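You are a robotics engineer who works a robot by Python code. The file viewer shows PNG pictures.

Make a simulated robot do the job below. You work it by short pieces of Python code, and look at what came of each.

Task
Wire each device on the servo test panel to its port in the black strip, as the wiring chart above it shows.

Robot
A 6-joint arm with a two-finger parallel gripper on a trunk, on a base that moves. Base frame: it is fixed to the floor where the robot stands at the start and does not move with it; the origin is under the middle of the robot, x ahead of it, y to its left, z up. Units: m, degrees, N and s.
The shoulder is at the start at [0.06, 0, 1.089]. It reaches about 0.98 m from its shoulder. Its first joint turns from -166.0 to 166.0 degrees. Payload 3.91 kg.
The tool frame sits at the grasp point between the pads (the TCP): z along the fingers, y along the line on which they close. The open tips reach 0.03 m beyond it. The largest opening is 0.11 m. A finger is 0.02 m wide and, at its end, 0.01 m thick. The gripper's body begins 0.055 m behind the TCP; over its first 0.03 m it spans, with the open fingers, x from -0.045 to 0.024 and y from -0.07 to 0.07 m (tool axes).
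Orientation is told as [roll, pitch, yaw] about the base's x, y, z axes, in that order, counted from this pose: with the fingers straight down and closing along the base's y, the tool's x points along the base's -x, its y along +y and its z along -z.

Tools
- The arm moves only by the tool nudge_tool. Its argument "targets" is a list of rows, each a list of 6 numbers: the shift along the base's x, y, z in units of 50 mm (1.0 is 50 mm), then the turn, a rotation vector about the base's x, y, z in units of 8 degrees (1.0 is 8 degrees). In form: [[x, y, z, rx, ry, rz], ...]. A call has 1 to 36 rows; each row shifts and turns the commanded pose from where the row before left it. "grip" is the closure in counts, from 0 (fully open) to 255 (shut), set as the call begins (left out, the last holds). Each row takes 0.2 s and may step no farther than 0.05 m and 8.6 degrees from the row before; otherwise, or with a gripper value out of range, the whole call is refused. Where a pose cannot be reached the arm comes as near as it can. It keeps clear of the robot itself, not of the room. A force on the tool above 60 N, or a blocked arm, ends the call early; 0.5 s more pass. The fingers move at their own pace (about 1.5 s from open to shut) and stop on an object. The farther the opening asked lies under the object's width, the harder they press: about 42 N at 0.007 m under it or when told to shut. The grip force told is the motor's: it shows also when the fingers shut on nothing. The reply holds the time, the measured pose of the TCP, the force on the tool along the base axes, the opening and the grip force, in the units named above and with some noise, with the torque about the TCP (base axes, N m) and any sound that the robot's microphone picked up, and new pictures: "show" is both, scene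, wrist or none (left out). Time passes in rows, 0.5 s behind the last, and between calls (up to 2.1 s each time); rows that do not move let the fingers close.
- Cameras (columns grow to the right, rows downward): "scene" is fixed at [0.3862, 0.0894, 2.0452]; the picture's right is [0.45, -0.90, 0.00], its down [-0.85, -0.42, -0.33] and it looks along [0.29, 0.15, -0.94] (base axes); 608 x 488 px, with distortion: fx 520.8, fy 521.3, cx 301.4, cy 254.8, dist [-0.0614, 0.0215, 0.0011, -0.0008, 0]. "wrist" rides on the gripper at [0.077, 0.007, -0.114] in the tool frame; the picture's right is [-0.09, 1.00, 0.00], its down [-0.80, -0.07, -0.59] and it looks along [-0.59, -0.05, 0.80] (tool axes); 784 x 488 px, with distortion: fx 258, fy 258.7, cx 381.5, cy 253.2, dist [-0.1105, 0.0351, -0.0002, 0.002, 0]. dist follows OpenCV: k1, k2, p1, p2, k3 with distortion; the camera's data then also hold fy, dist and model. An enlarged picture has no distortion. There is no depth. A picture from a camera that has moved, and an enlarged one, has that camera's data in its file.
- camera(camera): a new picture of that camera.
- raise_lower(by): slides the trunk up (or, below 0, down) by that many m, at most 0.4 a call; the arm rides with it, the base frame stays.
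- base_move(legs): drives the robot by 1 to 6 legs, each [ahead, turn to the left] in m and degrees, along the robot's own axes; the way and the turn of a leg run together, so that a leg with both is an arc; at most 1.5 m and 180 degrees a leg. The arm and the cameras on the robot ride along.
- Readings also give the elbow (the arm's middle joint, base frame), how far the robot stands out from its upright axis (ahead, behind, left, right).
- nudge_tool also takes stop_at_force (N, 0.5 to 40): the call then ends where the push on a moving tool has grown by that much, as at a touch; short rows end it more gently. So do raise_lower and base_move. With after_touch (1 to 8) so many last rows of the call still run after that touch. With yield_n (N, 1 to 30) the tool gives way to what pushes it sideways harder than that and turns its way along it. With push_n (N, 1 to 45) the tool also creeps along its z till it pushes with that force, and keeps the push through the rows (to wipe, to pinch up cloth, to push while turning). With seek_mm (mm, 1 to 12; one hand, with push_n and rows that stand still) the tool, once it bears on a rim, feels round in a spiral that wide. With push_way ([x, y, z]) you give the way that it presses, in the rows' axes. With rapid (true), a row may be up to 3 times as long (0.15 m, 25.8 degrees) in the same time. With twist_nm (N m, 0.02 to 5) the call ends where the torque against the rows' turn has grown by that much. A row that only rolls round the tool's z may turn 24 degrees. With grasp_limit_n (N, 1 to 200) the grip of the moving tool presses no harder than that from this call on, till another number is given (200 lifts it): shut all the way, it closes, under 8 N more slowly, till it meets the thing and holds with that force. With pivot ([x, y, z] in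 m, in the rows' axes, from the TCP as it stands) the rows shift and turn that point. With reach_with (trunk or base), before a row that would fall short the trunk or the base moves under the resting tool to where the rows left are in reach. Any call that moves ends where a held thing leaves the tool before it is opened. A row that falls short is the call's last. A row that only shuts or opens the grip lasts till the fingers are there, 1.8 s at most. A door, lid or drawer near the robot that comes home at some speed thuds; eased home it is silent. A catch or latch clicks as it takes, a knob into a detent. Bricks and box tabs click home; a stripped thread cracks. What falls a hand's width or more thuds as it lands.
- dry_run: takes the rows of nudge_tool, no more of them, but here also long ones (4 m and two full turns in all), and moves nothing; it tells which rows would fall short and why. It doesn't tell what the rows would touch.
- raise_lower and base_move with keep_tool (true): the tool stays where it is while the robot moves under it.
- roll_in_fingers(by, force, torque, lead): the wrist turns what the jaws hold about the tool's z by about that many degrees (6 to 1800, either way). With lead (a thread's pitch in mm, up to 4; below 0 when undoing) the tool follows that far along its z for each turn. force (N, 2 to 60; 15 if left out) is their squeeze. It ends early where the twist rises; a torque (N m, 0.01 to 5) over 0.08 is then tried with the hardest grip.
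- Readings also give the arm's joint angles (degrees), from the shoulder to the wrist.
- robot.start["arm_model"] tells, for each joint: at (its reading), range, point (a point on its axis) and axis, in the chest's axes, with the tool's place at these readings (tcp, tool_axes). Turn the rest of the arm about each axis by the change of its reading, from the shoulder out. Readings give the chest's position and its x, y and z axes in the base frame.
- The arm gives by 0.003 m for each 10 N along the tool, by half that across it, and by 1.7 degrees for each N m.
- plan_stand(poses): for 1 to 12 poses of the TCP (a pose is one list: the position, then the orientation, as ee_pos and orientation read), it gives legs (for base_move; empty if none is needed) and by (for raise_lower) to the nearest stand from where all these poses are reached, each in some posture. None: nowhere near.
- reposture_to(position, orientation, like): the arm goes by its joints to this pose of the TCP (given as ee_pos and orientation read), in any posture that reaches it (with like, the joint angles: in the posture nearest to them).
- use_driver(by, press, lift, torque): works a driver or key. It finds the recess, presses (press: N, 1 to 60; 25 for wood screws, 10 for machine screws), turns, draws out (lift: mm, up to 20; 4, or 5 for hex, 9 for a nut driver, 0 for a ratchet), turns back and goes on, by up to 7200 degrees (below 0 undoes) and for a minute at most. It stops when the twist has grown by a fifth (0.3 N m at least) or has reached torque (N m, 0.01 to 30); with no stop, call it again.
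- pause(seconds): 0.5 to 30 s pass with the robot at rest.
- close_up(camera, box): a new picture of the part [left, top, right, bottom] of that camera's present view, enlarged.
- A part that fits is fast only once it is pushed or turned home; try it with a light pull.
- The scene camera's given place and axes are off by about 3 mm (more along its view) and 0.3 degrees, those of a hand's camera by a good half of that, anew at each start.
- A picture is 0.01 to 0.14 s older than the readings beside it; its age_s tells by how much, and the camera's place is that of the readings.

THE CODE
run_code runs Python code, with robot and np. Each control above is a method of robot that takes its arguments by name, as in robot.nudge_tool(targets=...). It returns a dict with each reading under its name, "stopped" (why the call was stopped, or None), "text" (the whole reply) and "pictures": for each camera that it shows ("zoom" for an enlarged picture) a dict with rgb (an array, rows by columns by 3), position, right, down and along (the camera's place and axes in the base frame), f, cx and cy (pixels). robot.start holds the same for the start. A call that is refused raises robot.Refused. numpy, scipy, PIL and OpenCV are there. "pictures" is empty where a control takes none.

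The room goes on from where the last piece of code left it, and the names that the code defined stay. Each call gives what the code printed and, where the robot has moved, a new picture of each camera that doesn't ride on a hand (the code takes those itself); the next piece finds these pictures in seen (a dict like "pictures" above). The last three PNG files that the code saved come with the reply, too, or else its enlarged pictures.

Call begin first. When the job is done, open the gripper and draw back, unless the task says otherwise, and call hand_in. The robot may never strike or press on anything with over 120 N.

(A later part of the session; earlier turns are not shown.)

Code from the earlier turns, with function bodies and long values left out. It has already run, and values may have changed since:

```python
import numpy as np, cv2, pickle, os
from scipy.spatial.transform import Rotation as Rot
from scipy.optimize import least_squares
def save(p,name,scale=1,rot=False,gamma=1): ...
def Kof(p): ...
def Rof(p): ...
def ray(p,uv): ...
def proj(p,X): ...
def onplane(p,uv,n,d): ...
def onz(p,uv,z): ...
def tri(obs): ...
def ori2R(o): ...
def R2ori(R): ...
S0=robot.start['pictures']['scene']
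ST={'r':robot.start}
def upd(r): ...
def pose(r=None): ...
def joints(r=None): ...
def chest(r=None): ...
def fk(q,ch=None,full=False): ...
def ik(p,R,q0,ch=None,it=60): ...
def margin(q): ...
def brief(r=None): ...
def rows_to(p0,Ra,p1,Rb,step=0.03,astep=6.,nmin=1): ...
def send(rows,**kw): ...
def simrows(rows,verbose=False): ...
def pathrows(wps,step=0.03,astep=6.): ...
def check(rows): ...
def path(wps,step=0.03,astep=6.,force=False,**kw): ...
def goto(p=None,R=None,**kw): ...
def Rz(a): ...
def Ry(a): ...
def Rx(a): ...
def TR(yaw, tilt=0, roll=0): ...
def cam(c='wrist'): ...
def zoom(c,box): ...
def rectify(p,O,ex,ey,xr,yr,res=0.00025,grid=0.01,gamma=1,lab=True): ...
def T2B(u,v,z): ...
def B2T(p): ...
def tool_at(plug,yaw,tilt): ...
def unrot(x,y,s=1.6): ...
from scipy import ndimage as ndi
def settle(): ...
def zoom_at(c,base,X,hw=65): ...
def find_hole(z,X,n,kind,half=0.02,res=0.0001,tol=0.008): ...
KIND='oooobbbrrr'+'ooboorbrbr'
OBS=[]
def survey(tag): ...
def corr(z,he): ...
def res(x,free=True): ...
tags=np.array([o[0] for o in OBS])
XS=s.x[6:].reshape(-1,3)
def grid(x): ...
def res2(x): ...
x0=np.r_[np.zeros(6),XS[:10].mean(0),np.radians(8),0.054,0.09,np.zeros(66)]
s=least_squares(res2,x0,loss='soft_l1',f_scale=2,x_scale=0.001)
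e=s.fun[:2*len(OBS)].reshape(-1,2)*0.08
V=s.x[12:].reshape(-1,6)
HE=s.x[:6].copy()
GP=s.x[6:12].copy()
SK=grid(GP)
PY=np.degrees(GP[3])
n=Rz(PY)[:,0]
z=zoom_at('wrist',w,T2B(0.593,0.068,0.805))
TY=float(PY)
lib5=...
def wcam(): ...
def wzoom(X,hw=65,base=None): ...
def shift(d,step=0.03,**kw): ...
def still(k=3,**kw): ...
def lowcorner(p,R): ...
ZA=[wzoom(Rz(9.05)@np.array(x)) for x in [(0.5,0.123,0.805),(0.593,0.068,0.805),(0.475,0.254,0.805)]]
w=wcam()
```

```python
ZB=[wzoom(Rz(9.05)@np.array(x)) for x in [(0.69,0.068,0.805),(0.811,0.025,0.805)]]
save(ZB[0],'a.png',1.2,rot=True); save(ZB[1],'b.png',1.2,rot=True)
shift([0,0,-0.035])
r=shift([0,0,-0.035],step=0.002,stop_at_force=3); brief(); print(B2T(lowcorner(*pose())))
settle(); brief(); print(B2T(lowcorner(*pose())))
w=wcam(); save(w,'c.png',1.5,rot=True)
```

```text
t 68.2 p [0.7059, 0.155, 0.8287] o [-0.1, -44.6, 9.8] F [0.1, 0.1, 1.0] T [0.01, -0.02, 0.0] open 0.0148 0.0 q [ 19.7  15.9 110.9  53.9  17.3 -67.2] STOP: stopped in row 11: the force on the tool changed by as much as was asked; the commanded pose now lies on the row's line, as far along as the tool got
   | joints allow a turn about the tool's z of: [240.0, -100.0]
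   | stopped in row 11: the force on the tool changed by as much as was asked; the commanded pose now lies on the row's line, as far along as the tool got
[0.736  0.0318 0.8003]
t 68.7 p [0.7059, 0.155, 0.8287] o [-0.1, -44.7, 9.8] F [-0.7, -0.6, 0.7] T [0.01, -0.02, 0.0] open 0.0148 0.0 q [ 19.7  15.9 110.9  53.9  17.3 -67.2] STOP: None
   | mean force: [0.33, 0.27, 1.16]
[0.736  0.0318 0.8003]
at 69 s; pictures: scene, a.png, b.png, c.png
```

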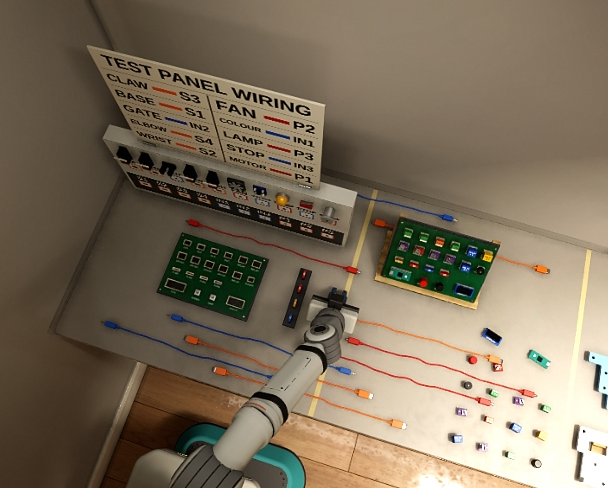

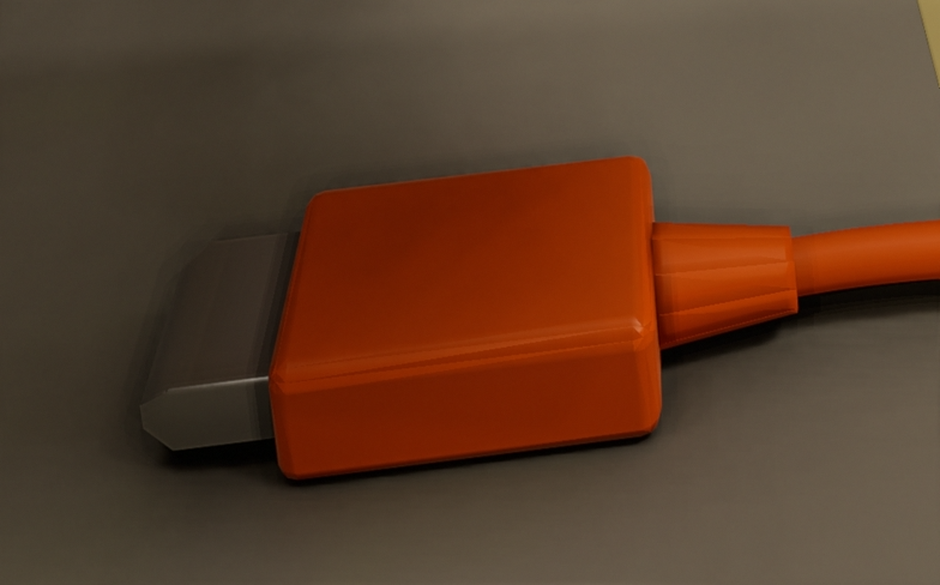

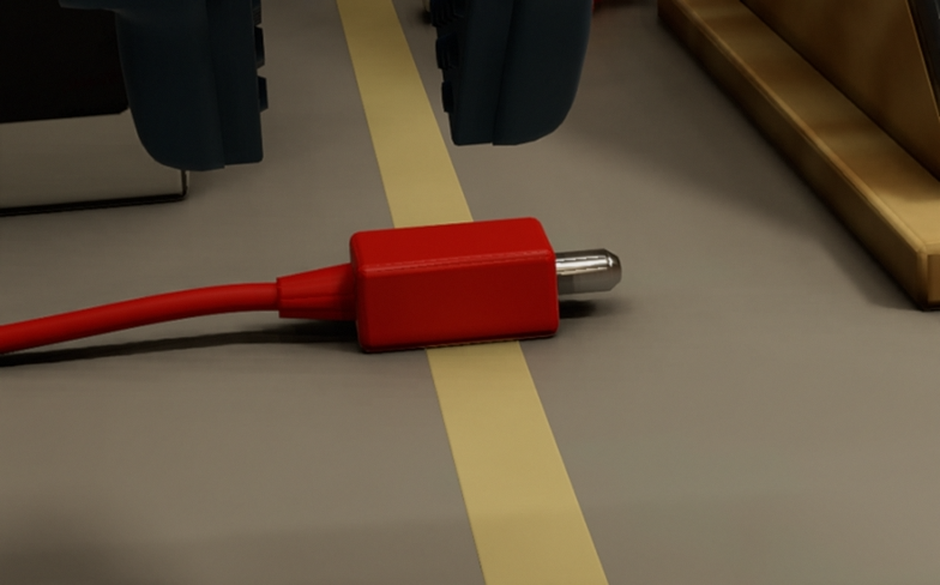

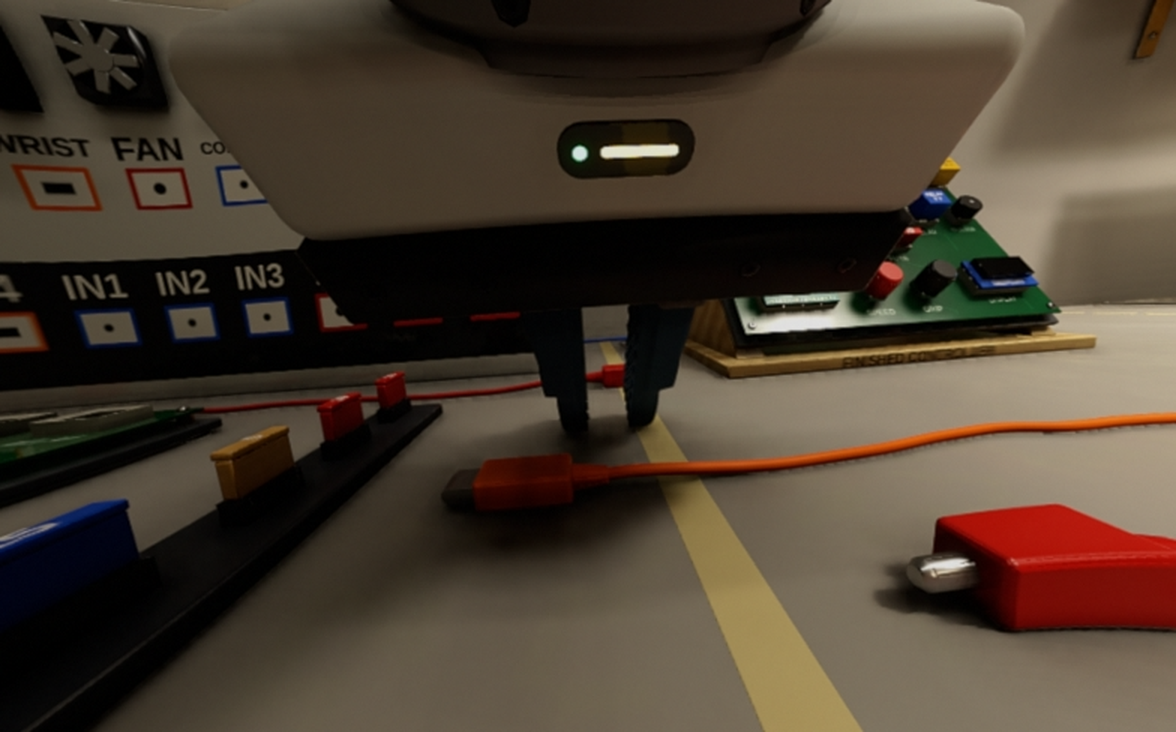

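```python
ZC=[wzoom(Rz(9.05)@np.array(x),hw=90) for x in [(0.69,0.068,0.805)]]
goto(T2B(0.70,0.03,0.95),TR(TY,30))
eu,ev,ez=Rz(TY).T
def topview(z,c,h,half=0.035,res=0.0001,grid=0.005,gamma=0.8):
    # picture: right = -v, down = -u ; labels in mm from c
    return rectify(z,T2B(c[0],c[1],h),-ev,-eu,(-half,half),(-half*0.6,half*0.6),res=res,grid=grid,gamma=gamma)
ims=[topview(ZA[0],(0.502,0.116),0.81),topview(ZA[1],(0.594,0.06),0.813),topview(ZB[0],(0.691,0.058),0.809),topview(ZA[2],(0.479,0.247),0.809)]
save(np.vstack([np.hstack(ims[:2]),np.hstack(ims[2:])]),'a.png')
```

```text
at 70 s; pictures: scene, a.png
```

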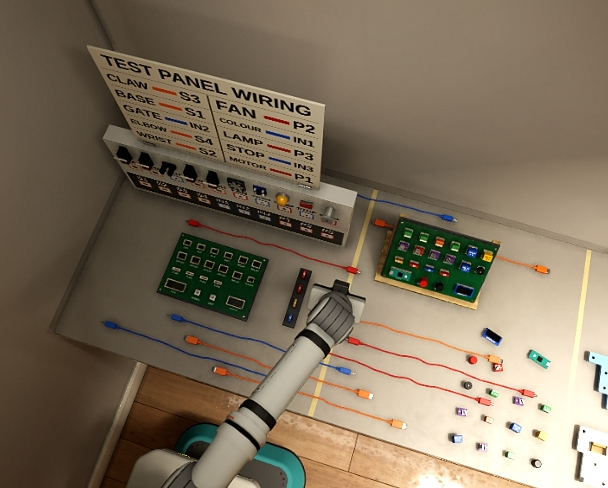

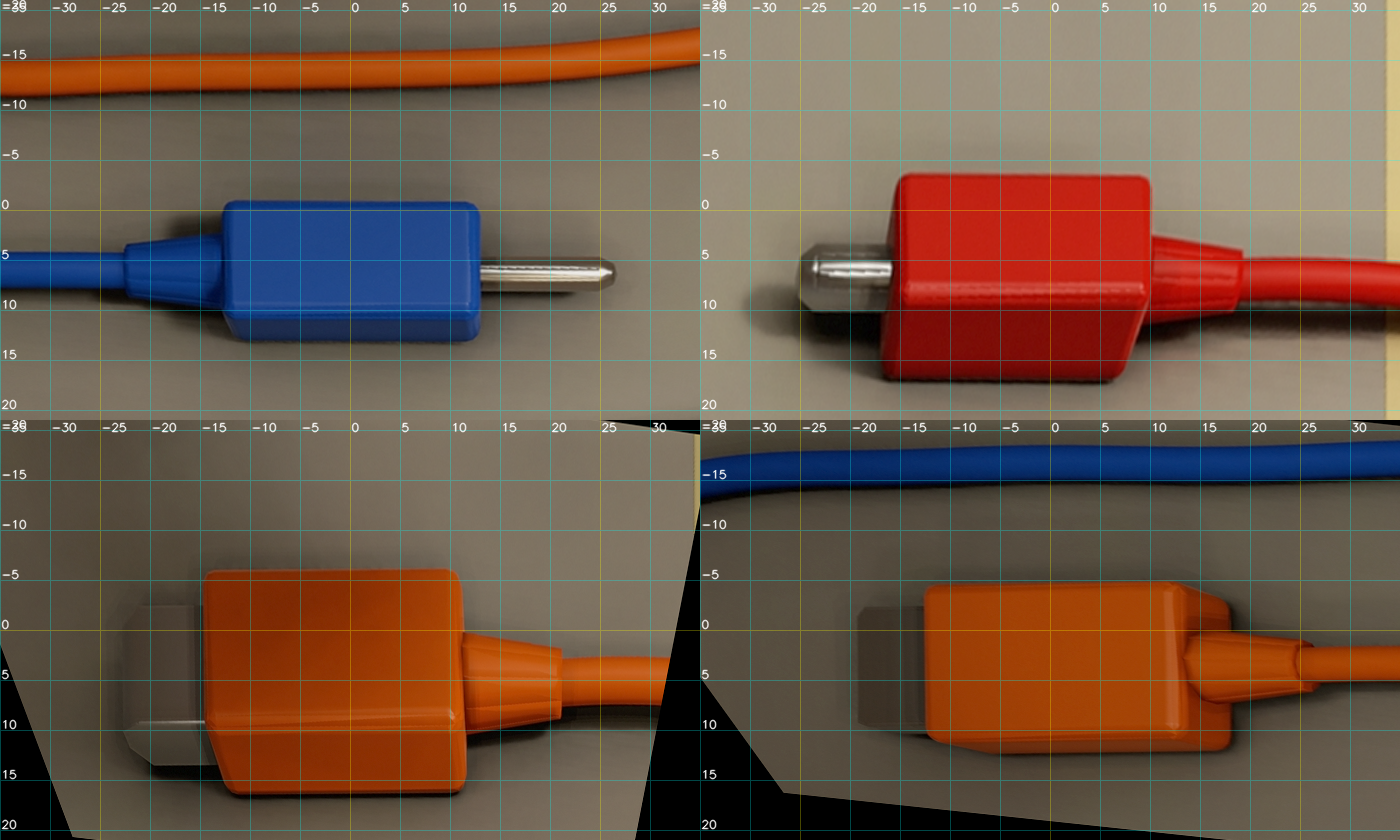

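```python
lib6=r'''
DIM={'o':[0.026,0.015,0.008],'b':[0.026,0.011,0.011],'r':[0.026,0.012,0.012]}
PIN={'o':0.009,'b':0.014,'r':0.010}
_sp=np.array([[np.cos(a)*np.cos(b),np.sin(a)*np.cos(b),np.sin(b)] for a in np.linspace(0,np.pi/2,4) for b in np.linspace(0,np.pi/2,4)])
def model_pts(kind,dim=None,rr=0.0012):
    L,W,H=dim if dim is not None else DIM[kind]
    q=np.array([L/2-rr,W/2-rr,H/2-rr])+rr*_sp
    body=np.concatenate([q*np.array([a,b,c]) for a in(-1,1) for b in(-1,1) for c in(-1,1)])
    t=np.linspace(0,2*np.pi,16,endpoint=False)
    rel=np.r_[np.c_[np.full(16,-L/2),0.0037*np.cos(t),0.0037*np.sin(t)],np.c_[np.full(16,-L/2-0.010),0.0027*np.cos(t),0.0027*np.sin(t)]]
    if kind=='o': pin=np.array([[x,a*0.006,b*0.00225] for x in (L/2,L/2+PIN[kind]) for a in(-1,1) for b in(-1,1)])
    else:
        pr={'b':0.00175,'r':0.00275}[kind]; pin=np.concatenate([np.c_[np.full(16,x),pr*np.cos(t),pr*np.sin(t)] for x in (L/2,L/2+PIN[kind])])
    return body,rel,pin
def pproj(z,X):
    c=(X-np.array(z['position']))@Rof(z); return c[:,:2]/c[:,2:]*z['f']+np.array([z['cx'],z['cy']])
def hull(P): return P[cv2.convexHull(P.astype('float32'),returnPoints=False).ravel()]
def sdf(Q,Hh):
    A=Hh;B=np.roll(Hh,-1,0);E=B-A;D=Q[:,None]-A[None]
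    t=np.clip((D*E).sum(2)/((E*E).sum(1)+1e-12),0,1); d=np.linalg.norm(D-t[...,None]*E,axis=2).min(1)
    cr=E[None,:,0]*D[...,1]-E[None,:,1]*D[...,0]
    ins=(cr>=-1e-9).all(1)|(cr<=1e-9).all(1)
    return np.where(ins,-d,d)
def chroma(rgb,kind):
    a=cv2.GaussianBlur(np.asarray(rgb).astype('float32'),(0,0),0.8);R,G,B=a[...,0],a[...,1],a[...,2]
    if kind=='b': return (B-R+0.1*G)*((B-G)>0.22*B)
    c=R-G-0.12*R
    if kind=='o': return c*(G-B>0.1*R)
    return c*(G-B<0.14*R)
def cmask(z,kind):
    c=chroma(z['rgb'],kind); mx=ndi.maximum_filter(c,size=9)
    return (c>0.5*mx)&(mx>14)
def outlines(z,kind,c,R,dim=None): return [hull(pproj(z,c+P@R.T)) for P in model_pts(kind,dim)]
def contour_pts(z,kind):
    m=cmask(z,kind); m=ndi.binary_opening(ndi.binary_closing(m,iterations=2),iterations=2)
    cs,_=cv2.findContours(m.astype('uint8'),cv2.RETR_EXTERNAL,cv2.CHAIN_APPROX_NONE)
    Q=np.concatenate([c.reshape(-1,2)[::3] for c in cs if len(c)>60]).astype(float)
    H,W=m.shape; return Q[(Q[:,0]>4)&(Q[:,0]<W-5)&(Q[:,1]>4)&(Q[:,1]<H-5)]
def fit_sil(zs,kind,par,x0,prior=None,scales=(2.0,0.8,0.3,0.15),Qs=None):
    Qs=Qs or [contour_pts(z,kind) for z in zs]; x=np.array(x0,float)
    def dists(x,Qs):
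        c,R,dim=par(x); out=[]
        for z,Q in zip(zs,Qs):
            hb,hr,hp=outlines(z,kind,c,R,dim); k=((c-z['position'])@Rof(z))[2]/z['f']*1000
            out.append((np.minimum(sdf(Q,hb),sdf(Q,hr))+0.5)*k)
        return out
    for sc in scales:
        Qk=[Q[np.abs(d)<3*sc+0.3] for Q,d in zip(Qs,dists(x,Qs))]
        f=lambda x: np.r_[np.concatenate(dists(x,Qk)),prior(x) if prior else []]
        s=least_squares(f,x,loss='cauchy',f_scale=sc,diff_step=None,x_scale=1.0,max_nfev=25); x=s.x
    d=np.concatenate(dists(x,Qs)); inl=np.abs(d)<0.35
    return x,int(inl.sum()),float(np.sqrt((d[inl]**2).mean()))
def overlay(z,kind,c,R,dim=None,gamma=0.7,extra=[]):
    im=np.ascontiguousarray((255*(np.asarray(z['rgb'])/255.)**gamma).astype('uint8'))
    for h,col in zip(outlines(z,kind,c,R,dim),[(0,255,0),(255,255,0),(0,255,255)]):
        cv2.polylines(im,[np.round(h*16).astype('int32')],True,col,1,cv2.LINE_AA,4)
    for X in extra:
        u=pproj(z,np.array([X]))[0]; cv2.drawMarker(im,(int(round(u[0])),int(round(u[1]))),(255,0,255),cv2.MARKER_CROSS,14,1)
    return im[::-1,::-1] if abs(z['position'][2]-2.045)>0.02 else im
def fit_table(z,kind,u,v,yaw,free_dim=False):
    def par(x):
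        dim=np.array(DIM[kind])+(x[3:6]*1e-3 if free_dim else 0)
        return T2B(u+x[0]*1e-3,v+x[1]*1e-3,0.8+dim[2]/2),Rz(TY+yaw+x[2]*4),dim
    x,ni,rms=fit_sil([z],kind,par,np.zeros(6 if free_dim else 3))
    return par(x)+(ni,rms)
'''
exec(lib6)
ims=[]
for z,k,u,v,yw in [(ZA[0],'b',0.497,0.116,-90),(ZA[1],'r',0.592,0.063,90),(ZB[0],'o',0.69,0.06,90),(ZA[2],'o',0.476,0.247,90),(ZB[1],'r',0.812,0.015,-90),(ZC[0],'o',0.69,0.06,90)]:
    c,R,dim,ni,rms=fit_table(z,k,u,v,yw,True); print(k,B2T(c),np.degrees(np.arctan2(R[1,0],R[0,0]))-TY,dim*1000,ni,rms); ims.append(overlay(z,k,c,R,dim))
save(np.vstack([np.hstack(ims[i:i+2]) for i in (0,2,4)]),'a.png',0.85)
```

```text
b [0.4973 0.1159 0.8052] -90.44074221266126 [25.7418 11.5962 10.3452] 239 0.07621691954295151
r [0.5931 0.0621 0.8058] 89.54374030387353 [25.8227 12.8847 11.5511] 172 0.10744674748641163
o [0.6902 0.06   0.8044] 90.43535982033964 [26.2142 15.9585  8.7574] 391 0.05464606699325749
o [0.4761 0.2473 0.8045] 90.82357534127223 [25.8145 15.9402  8.9623] 334 0.05142579289206741
r [0.8115 0.0173 0.8057] -89.33652349794328 [26.1508 12.6752 11.4394] 188 0.12079357400977117
o [0.6896 0.0599 0.8041] 90.65053615439562 [26.2564 16.2183  8.139 ] 298 0.12093872938671751
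at 70 s; pictures: a.png
```

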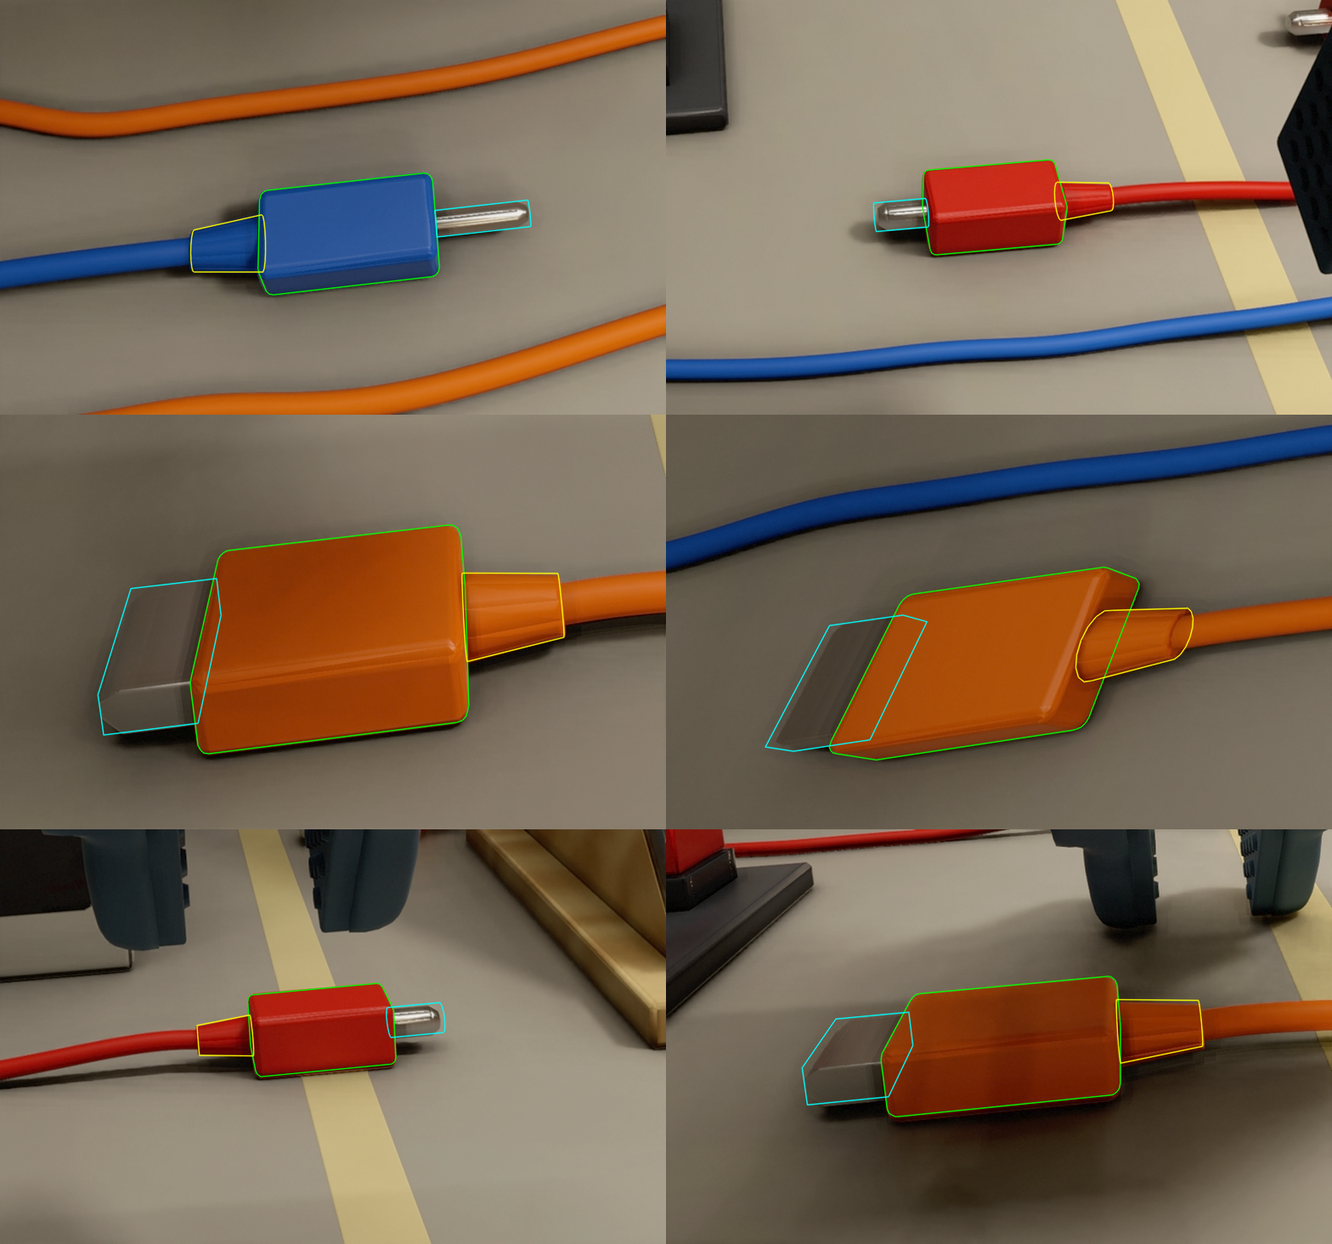

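```python
DIM.update({'o':[0.026,0.016,0.009],'b':[0.026,0.012,0.010],'r':[0.026,0.013,0.012]}); PIN['r']=0.0095
goto(T2B(0.45,0.15,1.1),TR(TY,30)); goto(T2B(0.30,-0.2,1.15),TR(TY-50,30)); settle()
S=cam('scene'); SO=[]
for i in [0,2,4,6,9,12,15,16,18]:
    z=zoom_at('scene',S,SK[i],hw=50); b=find_hole(z,SK[i],n,KIND[i],half=0.03,tol=0.02)
    if b: SO.append((z,proj(z,b[1]),SK[i])); print(i,B2T(b[1]-SK[i]))
known=[('b',0.4973,0.1159,-90),('r',0.5931,0.0621,90),('o',0.6902,0.06,90),('o',0.4761,0.2473,90),('r',0.8115,0.0173,-90)]
ims=[]
for k,u,v,yw in known:
    X=T2B(u,v,0.8+DIM[k][2]/2); z=zoom_at('scene',S,X,hw=50)
    c,R,dim,ni,rms=fit_table(z,k,u+0.002,v,yw); print(k,B2T(c-X),ni,rms); SO.append((z,proj(z,c),X)); ims.append(overlay(z,k,c,R))
save(np.hstack(ims),'a.png',0.5)
```

```text
0 [ 0.     -0.0117  0.0079]
2 [-0.     -0.0094  0.006 ]
4 [ 0.     -0.0074  0.0034]
6 [-0.     -0.006   0.0013]
9 [-0.     -0.0044 -0.0025]
12 [ 0.     -0.0093  0.0048]
15 [-0.     -0.0068  0.0017]
16 [-0.     -0.0059  0.0007]
18 [-0.     -0.0049 -0.0019]
<string>:52: RuntimeWarning: Mean of empty slice.
numpy/_core/_methods.py:144: RuntimeWarning: invalid value encountered in scalar divide
  ret = ret.dtype.type(ret / rcount)
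b [ 0.002 -0.     0.   ] 0 nan
r [-0.0004 -0.0023  0.    ] 44 0.15530962887023533
o [-0.0019 -0.0043  0.    ] 53 0.18369516538059485
o [ 0.0026 -0.0037  0.    ] 59 0.18494530432008913
r [-0.0049 -0.0045  0.    ] 42 0.17475949106278652
at 73 s; pictures: scene, a.png
```

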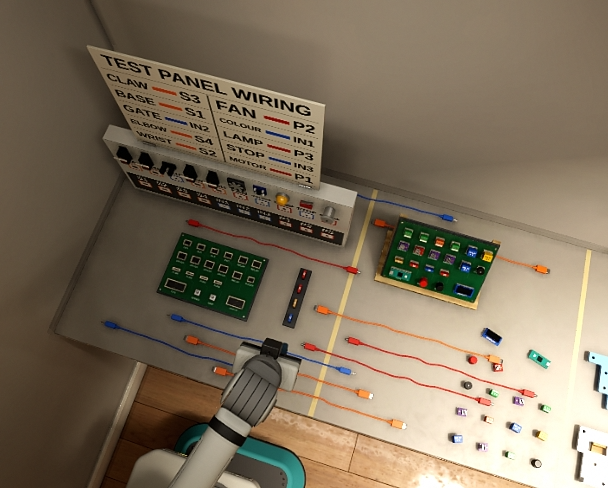

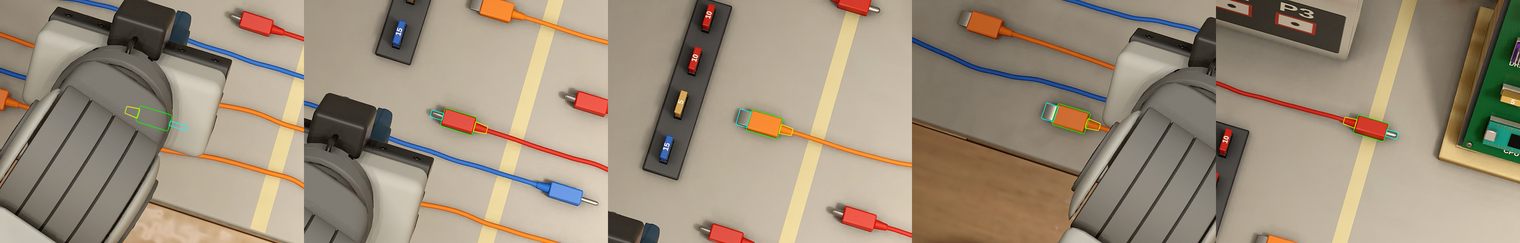

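```python
print(ST['r']['text']); print(B2T(pose()[0]))
rows=pathrows([(T2B(0.30,-0.2,1.15),TR(TY-50,30))]); print(check(rows))
print(robot.dry_run(targets=[[float(x) for x in w] for w in rows])['text'])
```

```text
clock: 72.8
ee_pos: [0.4981, 0.2022, 1.0557]
orientation: [0.1, -30.0, 10.1]
contact_force: [1.0, -0.1, -0.2]
mean force: [-0.09, -0.23, 0.05]
wrist_torque: [0.03, -0.01, -0.03]
opening: 0.0148
finger_force: 0.1
joint angles: [15.0, -16.3, 0.0, 104.8, 8.8, 62.7, -17.8]
elbow: [0.0302, 0.2232, 1.1899]
trunk travel left (down, up): [-0.217, 0.393]
robot x, y, heading: [0.0431, 0.2033, 9.2]
stands out: [0.469, 0.26, 0.263, 0.263]
chest position: [0.047, 0.2047, 0.7906]
chest axes: [[0.9867, 0.1624, 0.0], [-0.1624, 0.9867, 0.0], [0.0, 0.0, 1.0]]
[0.5254 0.1139 1.0557]
(array([[ 19.349 , -17.6365, 104.723 ,   9.1785,  64.2633, -18.4166,   0.    ],
       [ 23.6025, -18.6661, 104.4513,   9.419 ,  65.6543, -18.9037,   0.    ],
       [ 28.0669, -19.3924, 103.933 ,   9.7706,  67.0261, -19.6133,   0.    ],
       [ 32.6876, -19.8053, 103.1733,  10.2023,  68.3576, -20.483 ,   0.    ],
       [ 37.3962, -19.9005, 102.1766,  10.6779,  69.6307, -21.439 ,   0.    ],
       [ 42.116 , -19.6794, 100.9466,  11.1584,  70.8309, -22.4016,   0.    ],
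       [ 46.7684, -19.1493,  99.4854,  11.6057,  71.948 , -23.2917,   0.    ],
       [ 51.2803, -18.3226,  97.7935,  11.9855,  72.9772, -24.0374,   0.    ],
       [ 55.5903, -17.2149,  95.8696,  12.2703,  73.9201, -24.579 ,   0.    ],
       [ 59.6523, -15.8438,  93.7097,  12.4394,  74.7854, -24.8722,   0.    ],
       [ 63.4365, -14.2264,  91.3071,  12.48  ,  75.5887, -24.8882,   0.    ],
       [ 66.9287, -12.3781,  88.6509,  12.3853,  76.3525, -24.6129,   0.    ],
       [ 70.1272, -10.311 ,  85.7258,  12.1539,  77.1054, -24.0442,   0.    ],
       [ 73.04  ,  -8.0323,  82.5099,  11.7881,  77.8814, -23.1897,   0.    ]]), array([ 90.96  ,  64.0995,  42.277 , 151.52  ,  37.1186, 147.1118]), np.float64(2.9530007693245005e-06), np.float64(4.719794731662205))
would fall short: row 1, 2, 3, 4, 5, 6, 7, 8, 9, 10, 11, 12, 13, 14 (row 1: the arm would meet the robot's body; short by 0.028 m and 4.0 degrees; another posture of the arm reaches the last pose; with reach_with the robot looks for a place from which the rows are in reach)
at 73 s; pictures: scene
```

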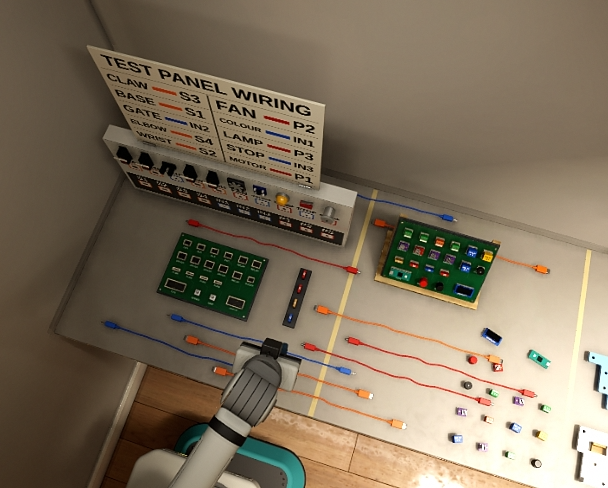

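```python
lib7=r'''
def dry(rows):
    return robot.dry_run(targets=[[float(x) for x in w] for w in rows])['text']
def path(wps,step=0.03,astep=6.,force=False,tol=0.008,**kw):
    rows=pathrows(wps,step,astep); Q,m,e,dq=check(rows)
    if not force and (m.min()<0.5 or e>1e-3 or dq>35 or Q[:,1].min()<-15): 
        print(np.round(Q,1)); raise RuntimeError('path infeasible %s %s %s'%(m,e,dq))
    rr=pathrows(wps,0.03,6.)
    if len(rr)>36: rr=pathrows(wps,0.08,16.)
    t=dry(rr[:36])
    if 'would fall short' in t and not force: raise RuntimeError(t)
    p,R=pose()
    for p1,R1 in wps:
        p=p if p1 is None else np.array(p1,float); R=R if R1 is None else R1
    r=send(rows,**kw)
    if r['stopped']: brief(r); raise RuntimeError('stopped: %s'%r['stopped'])
    p2,R2=pose(); ea=np.degrees(Rot.from_matrix(R2@R.T).magnitude())
    if np.linalg.norm(p2-p)>tol or ea>3: brief(r); raise RuntimeError('not arrived %s %s'%(p2-p,ea))
    for l in r['text'].split('\n'):
        if any(w in l for w in ('sound','heard','click','thud','left the','short')): print('   !!',l)
    return r
def tp(): 
    p,R=pose(); return B2T(p)
'''
exec(lib7)
print(dry([[0,0,0.5,0,0,0]]))
path([(T2B(0.56,0.05,1.1),TR(TY-10,30)),(T2B(0.45,-0.2,1.15),TR(TY-50,30)),(T2B(0.25,-0.33,1.15),TR(TY-75,30))]); settle(); brief()
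SO=[o for j,o in enumerate(SO) if j!=9]
def res3(x):
    out=[]
    for z,uv,X in SO: out+=list((pproj(corr(z,x),X[None])[0]-uv)/z['f']*1200)
    return np.r_[out,x[:3]/0.003*0.4,x[3:]/0.005*0.4]
s=least_squares(res3,np.zeros(6),x_scale=0.001); SE=s.x; print(SE[:3]*1000,np.degrees(SE[3:]),s.fun)
lib8=r'''
def scam(): return corr(cam('scene'),SE)
def szoom(X,hw=50): return corr(zoom_at('scene',S0,X,hw),SE)
def tmap(u0,u1,v0,v1,res=0.001,h=0.805,grid=0.05,gamma=0.75):
    C=np.array([T2B(u,v,h) for u in(u0,u1) for v in(v0,v1)]); uv=proj(S0,C)
    a=uv.min(0)-4;b=uv.max(0)+4; a=np.maximum(a,0); b=np.minimum(b,[608,488])
    z=corr(zoom('scene',[a[0],a[1],b[0],b[1]]),SE)
    eu,ev,ez=Rz(TY).T
    im=rectify(z,T2B(0,0,h),-ev,-eu,(-v1,-v0),(-u1,-u0),res=res,grid=grid,gamma=gamma,lab=False)
    if grid:
        for g in np.arange(np.ceil(v0/grid),v1/grid): cv2.putText(im,'%d'%round(g*grid*1000),(int((v1-g*grid)/res)+1,11),cv2.FONT_HERSHEY_SIMPLEX,0.38,(255,255,255),1,cv2.LINE_AA)
        for g in np.arange(np.ceil(u0/grid),u1/grid): cv2.putText(im,'%d'%round(g*grid*1000),(1,int((u1-g*grid)/res)-2),cv2.FONT_HERSHEY_SIMPLEX,0.38,(255,255,255),1,cv2.LINE_AA)
    return im
'''
exec(lib8)
M0L=tmap(0.42,1.1,0.0,0.72,res=0.0007); M0R=tmap(0.42,1.1,-0.6,0.12,res=0.0007)
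save(M0L,'a.png'); save(M0R,'b.png')
```

```text
every row is in reach
t 78.0 p [0.3038, -0.2819, 1.1486] o [0.0, -30.0, -65.6] F [-0.1, -0.4, 0.4] T [0.01, -0.04, 0.02] open 0.0148 0.0 q [78.3  7.2 66.   1.7 76.7 -3.3] STOP: None
   | mean force: [0.0, 0.09, 0.34]
[-0.3084  0.3536 -5.3129] [ 0.107  -0.1882 -0.5228] [-0.1776 -0.004  -0.0588  0.2627  0.125   0.3095  0.2107  0.5242  0.5605  0.6786 -0.0405  0.0086  0.0455  0.231   0.2989  0.3824  0.3712  0.3408  0.1864
  0.1922 -0.4977 -0.9662 -1.6501  0.3712  0.6624 -2.4239 -0.0411  0.0472 -0.7084  0.1494 -0.2627 -0.7299]
at 78 s; pictures: scene, a.png, b.png
```

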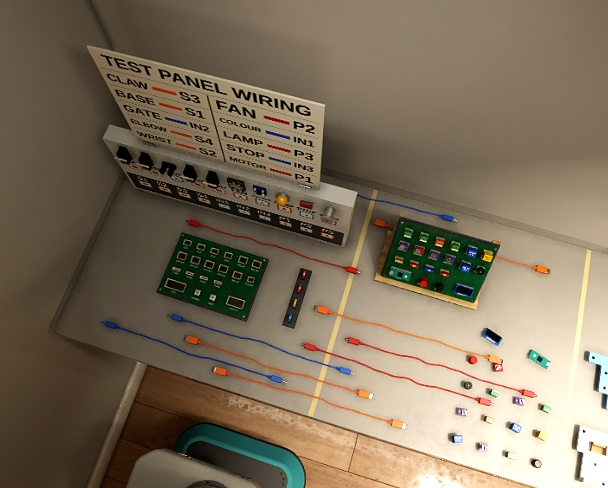

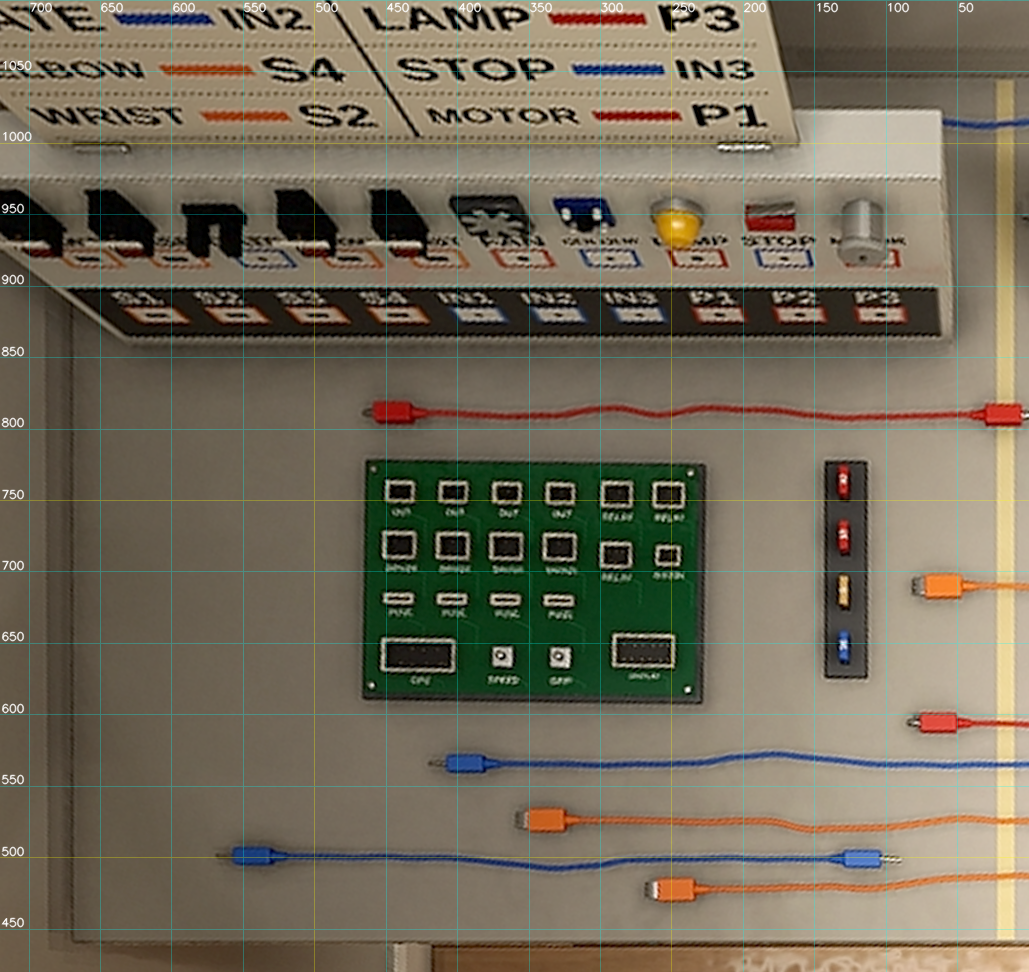

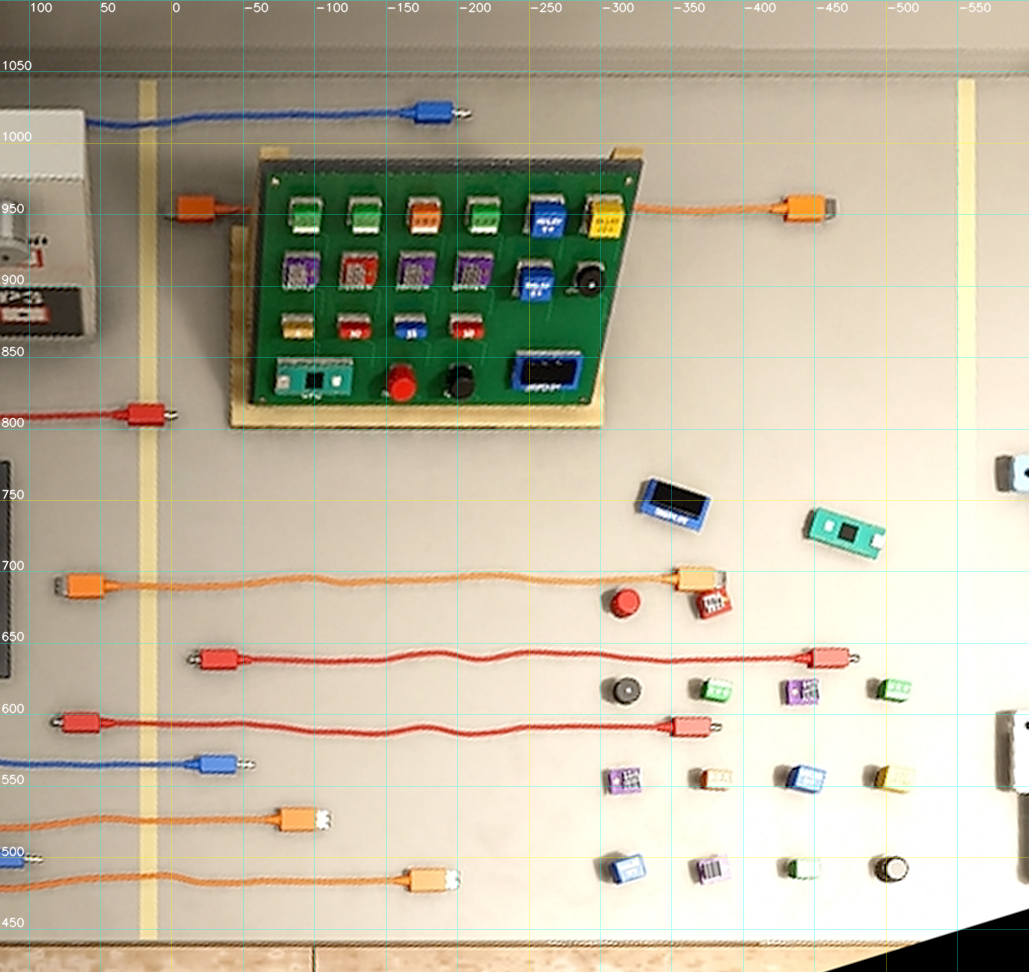

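```python
lib9=r'''
TILT=50.
def cnt(o): return int(round(255*(1-o/0.11)))
def yawof(R): return (np.degrees(np.arctan2(R[1,0],R[0,0]))-TY+180)%360-180
def grasp_pose(c,head,up=0.0,tilt=None,back=0.003,z0=0.8):
    R=TR(TY+head,TILT if tilt is None else tilt); f=Rz(TY+head)[:,0]
    low=np.array([c[0],c[1],z0+up])-f*back
    return low-R@np.array([0.01,0,0.03]),R
def look(kind,u,v,yaw,hw=65):
    settle(); z=wzoom(T2B(u,v,0.805),hw=hw)
    c,R,dim,ni,rms=fit_table(z,kind,u,v,yaw)
    print('plug',B2T(c),'yaw %.1f'%yawof(R),ni,'%.3f'%rms)
    return z,c,R
PARK=[(T2B(0.56,0.05,1.1),TR(TY-10,30)),(T2B(0.45,-0.2,1.15),TR(TY-50,30)),(T2B(0.25,-0.33,1.15),TR(TY-75,30))]
'''
exec(lib9)
c0=T2B(0.8115,0.0173,0.806)
path([PARK[1],(T2B(0.65,0.0,1.05),TR(TY-50,45)),grasp_pose(c0,-65,0.06)],grip=cnt(0.036))
z,c,Rp=look('r',0.8115,0.0173,-90); brief()
save(overlay(z,'r',c,Rp),'a.png'); save(wcam(),'b.png',1.3,rot=True)
```

```text
plug [0.8079 0.0161 0.806 ] yaw -89.7 128 0.147
t 84.1 p [0.7843, 0.1716, 0.8895] o [-0.3, -50.3, -54.8] F [0.8, 0.2, -0.3] T [-0.01, 0.02, 0.02] open 0.0358 0.0 q [  0.9  30.6  80.5 -55.6  56.8  90.6] STOP: None
   | mean force: [-0.13, -0.25, -0.13]
at 84 s; pictures: scene, a.png, b.png
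```

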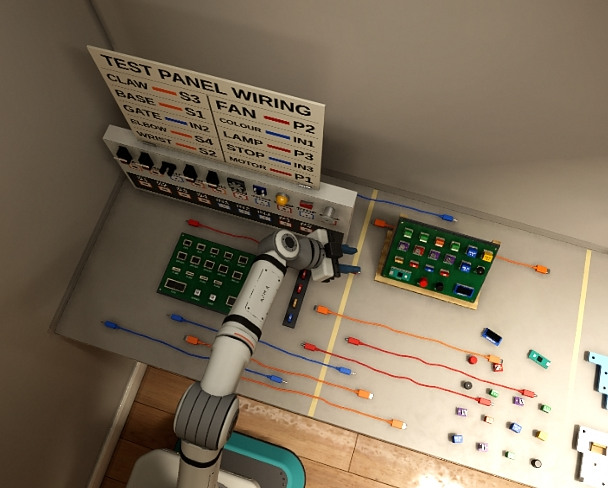

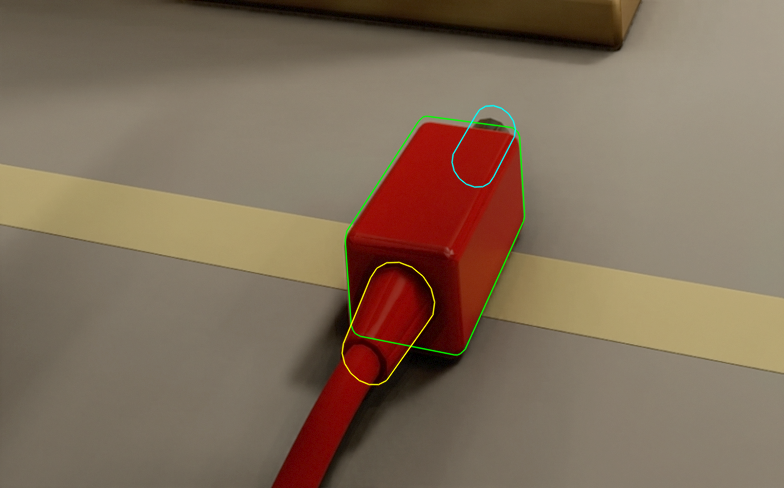

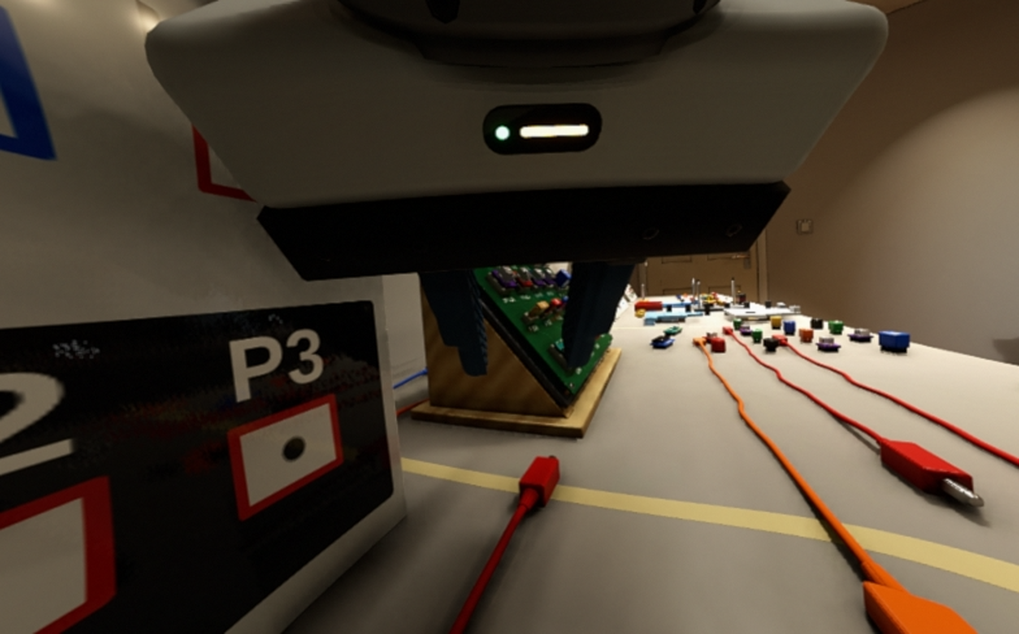

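```python
zs=[z,ZB[1],ZA[1]]; ini=[(0.808,0.016,-90),(0.8115,0.0173,-90),(0.593,0.062,90)]
Qs=[contour_pts(a,'r') for a in zs]
def fj(x,Qs):
    dim=np.array(DIM['r'])+x[:3]*1e-3; out=[]
    for j,(a,Q) in enumerate(zip(zs,Qs)):
        y=x[3+3*j:6+3*j]; c=T2B(ini[j][0]+y[0]*1e-3,ini[j][1]+y[1]*1e-3,0.8+dim[2]/2); R=Rz(TY+ini[j][2]+4*y[2])
        hb,hr,hp=outlines(a,'r',c,R,dim); k=((c-a['position'])@Rof(a))[2]/a['f']*1000
        out.append((np.minimum(sdf(Q,hb),sdf(Q,hr))+0.5)*k)
    return out
x=np.zeros(12)
for sc in (0.6,0.3,0.15):
    Qk=[Q[np.abs(d)<1] for Q,d in zip(Qs,fj(x,Qs))]
    x=least_squares(lambda x:np.concatenate(fj(x,Qk)),x,loss='cauchy',f_scale=sc).x
print(np.array(DIM['r'])*1000+x[:3],x[3:])
dim=np.array(DIM['r'])+x[:3]*1e-3; y=x[3:6]; c=T2B(ini[0][0]+y[0]*1e-3,ini[0][1]+y[1]*1e-3,0.8+dim[2]/2); R=Rz(TY+ini[0][2]+4*y[2])
save(overlay(z,'r',c,R,dim),'a.png',1.3)
```

```text
[25.809  12.9187 11.3973] [-0.1022  0.1202 -0.0126  0.0917 -0.1392  0.2082  0.1588  0.0588 -0.1217]
at 84 s; pictures: a.png
```

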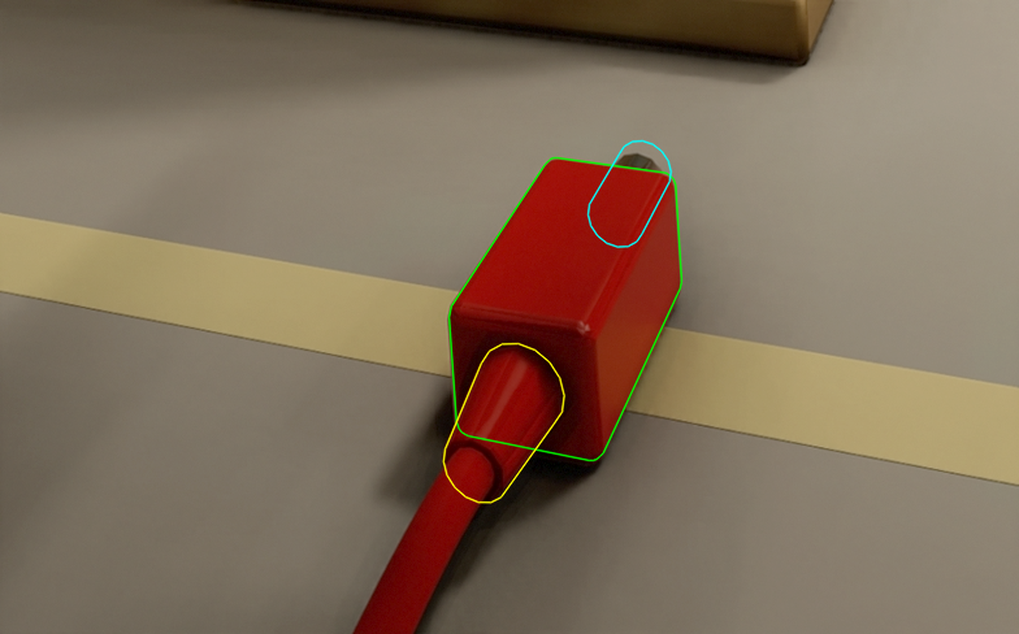

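```python
DIM['r']=[0.026,0.013,0.0118]
lib6=lib6.replace('0.0027*np.cos(t),0.0027*np.sin(t)','0.0025*np.cos(t),0.0025*np.sin(t)')
_d=dict(DIM);_p=dict(PIN);exec(lib6);DIM.update(_d);PIN.update(_p)
c=T2B(0.8085,0.0162,0.806)
pg,Rg=grasp_pose(c,-65,0.012)
goto(pg,Rg,step=0.015,stop_at_force=4); settle(); print(pose()[0]-pg)
d=pg-pose()[0]; shift([d[0],d[1],0])
r=shift([0,0,-0.016],step=0.002,stop_at_force=2.5); brief(); print(B2T(lowcorner(*pose())))
shift([0,0,0.0007]); settle(); brief()
z=wzoom(c); save(overlay(z,'r',c,Rz(TY-90)),'a.png'); save(wcam(),'b.png',1.3,rot=True)
```

```text
[ 0.0004  0.0003 -0.0005]
t 89.6 p [0.7822, 0.1702, 0.8279] o [0.4, -50.0, -55.4] F [-1.0, 0.3, 2.3] T [-0.01, 0.0, -0.03] open 0.0358 0.2 q [  1.2  33.1  86.  -60.   52.   98.9] STOP: stopped in row 7: the force on the tool changed by as much as was asked; the commanded pose now lies on the row's line, as far along as the tool got
   | joints allow a turn about the tool's z of: [70.0, -270.0]
   | stopped in row 7: the force on the tool changed by as much as was asked; the commanded pose now lies on the row's line, as far along as the tool got
[0.8069 0.0188 0.801 ]
t 90.7 p [0.7827, 0.1695, 0.8268] o [0.6, -50.0, -55.5] F [-0.1, 0.5, 0.4] T [-0.02, 0.02, 0.01] open 0.0358 0.0 q [  1.2  33.   85.9 -59.9  52.   98.8] STOP: None
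   | mean force: [0.35, -0.16, -0.18]
at 91 s; pictures: scene, a.png, b.png
```

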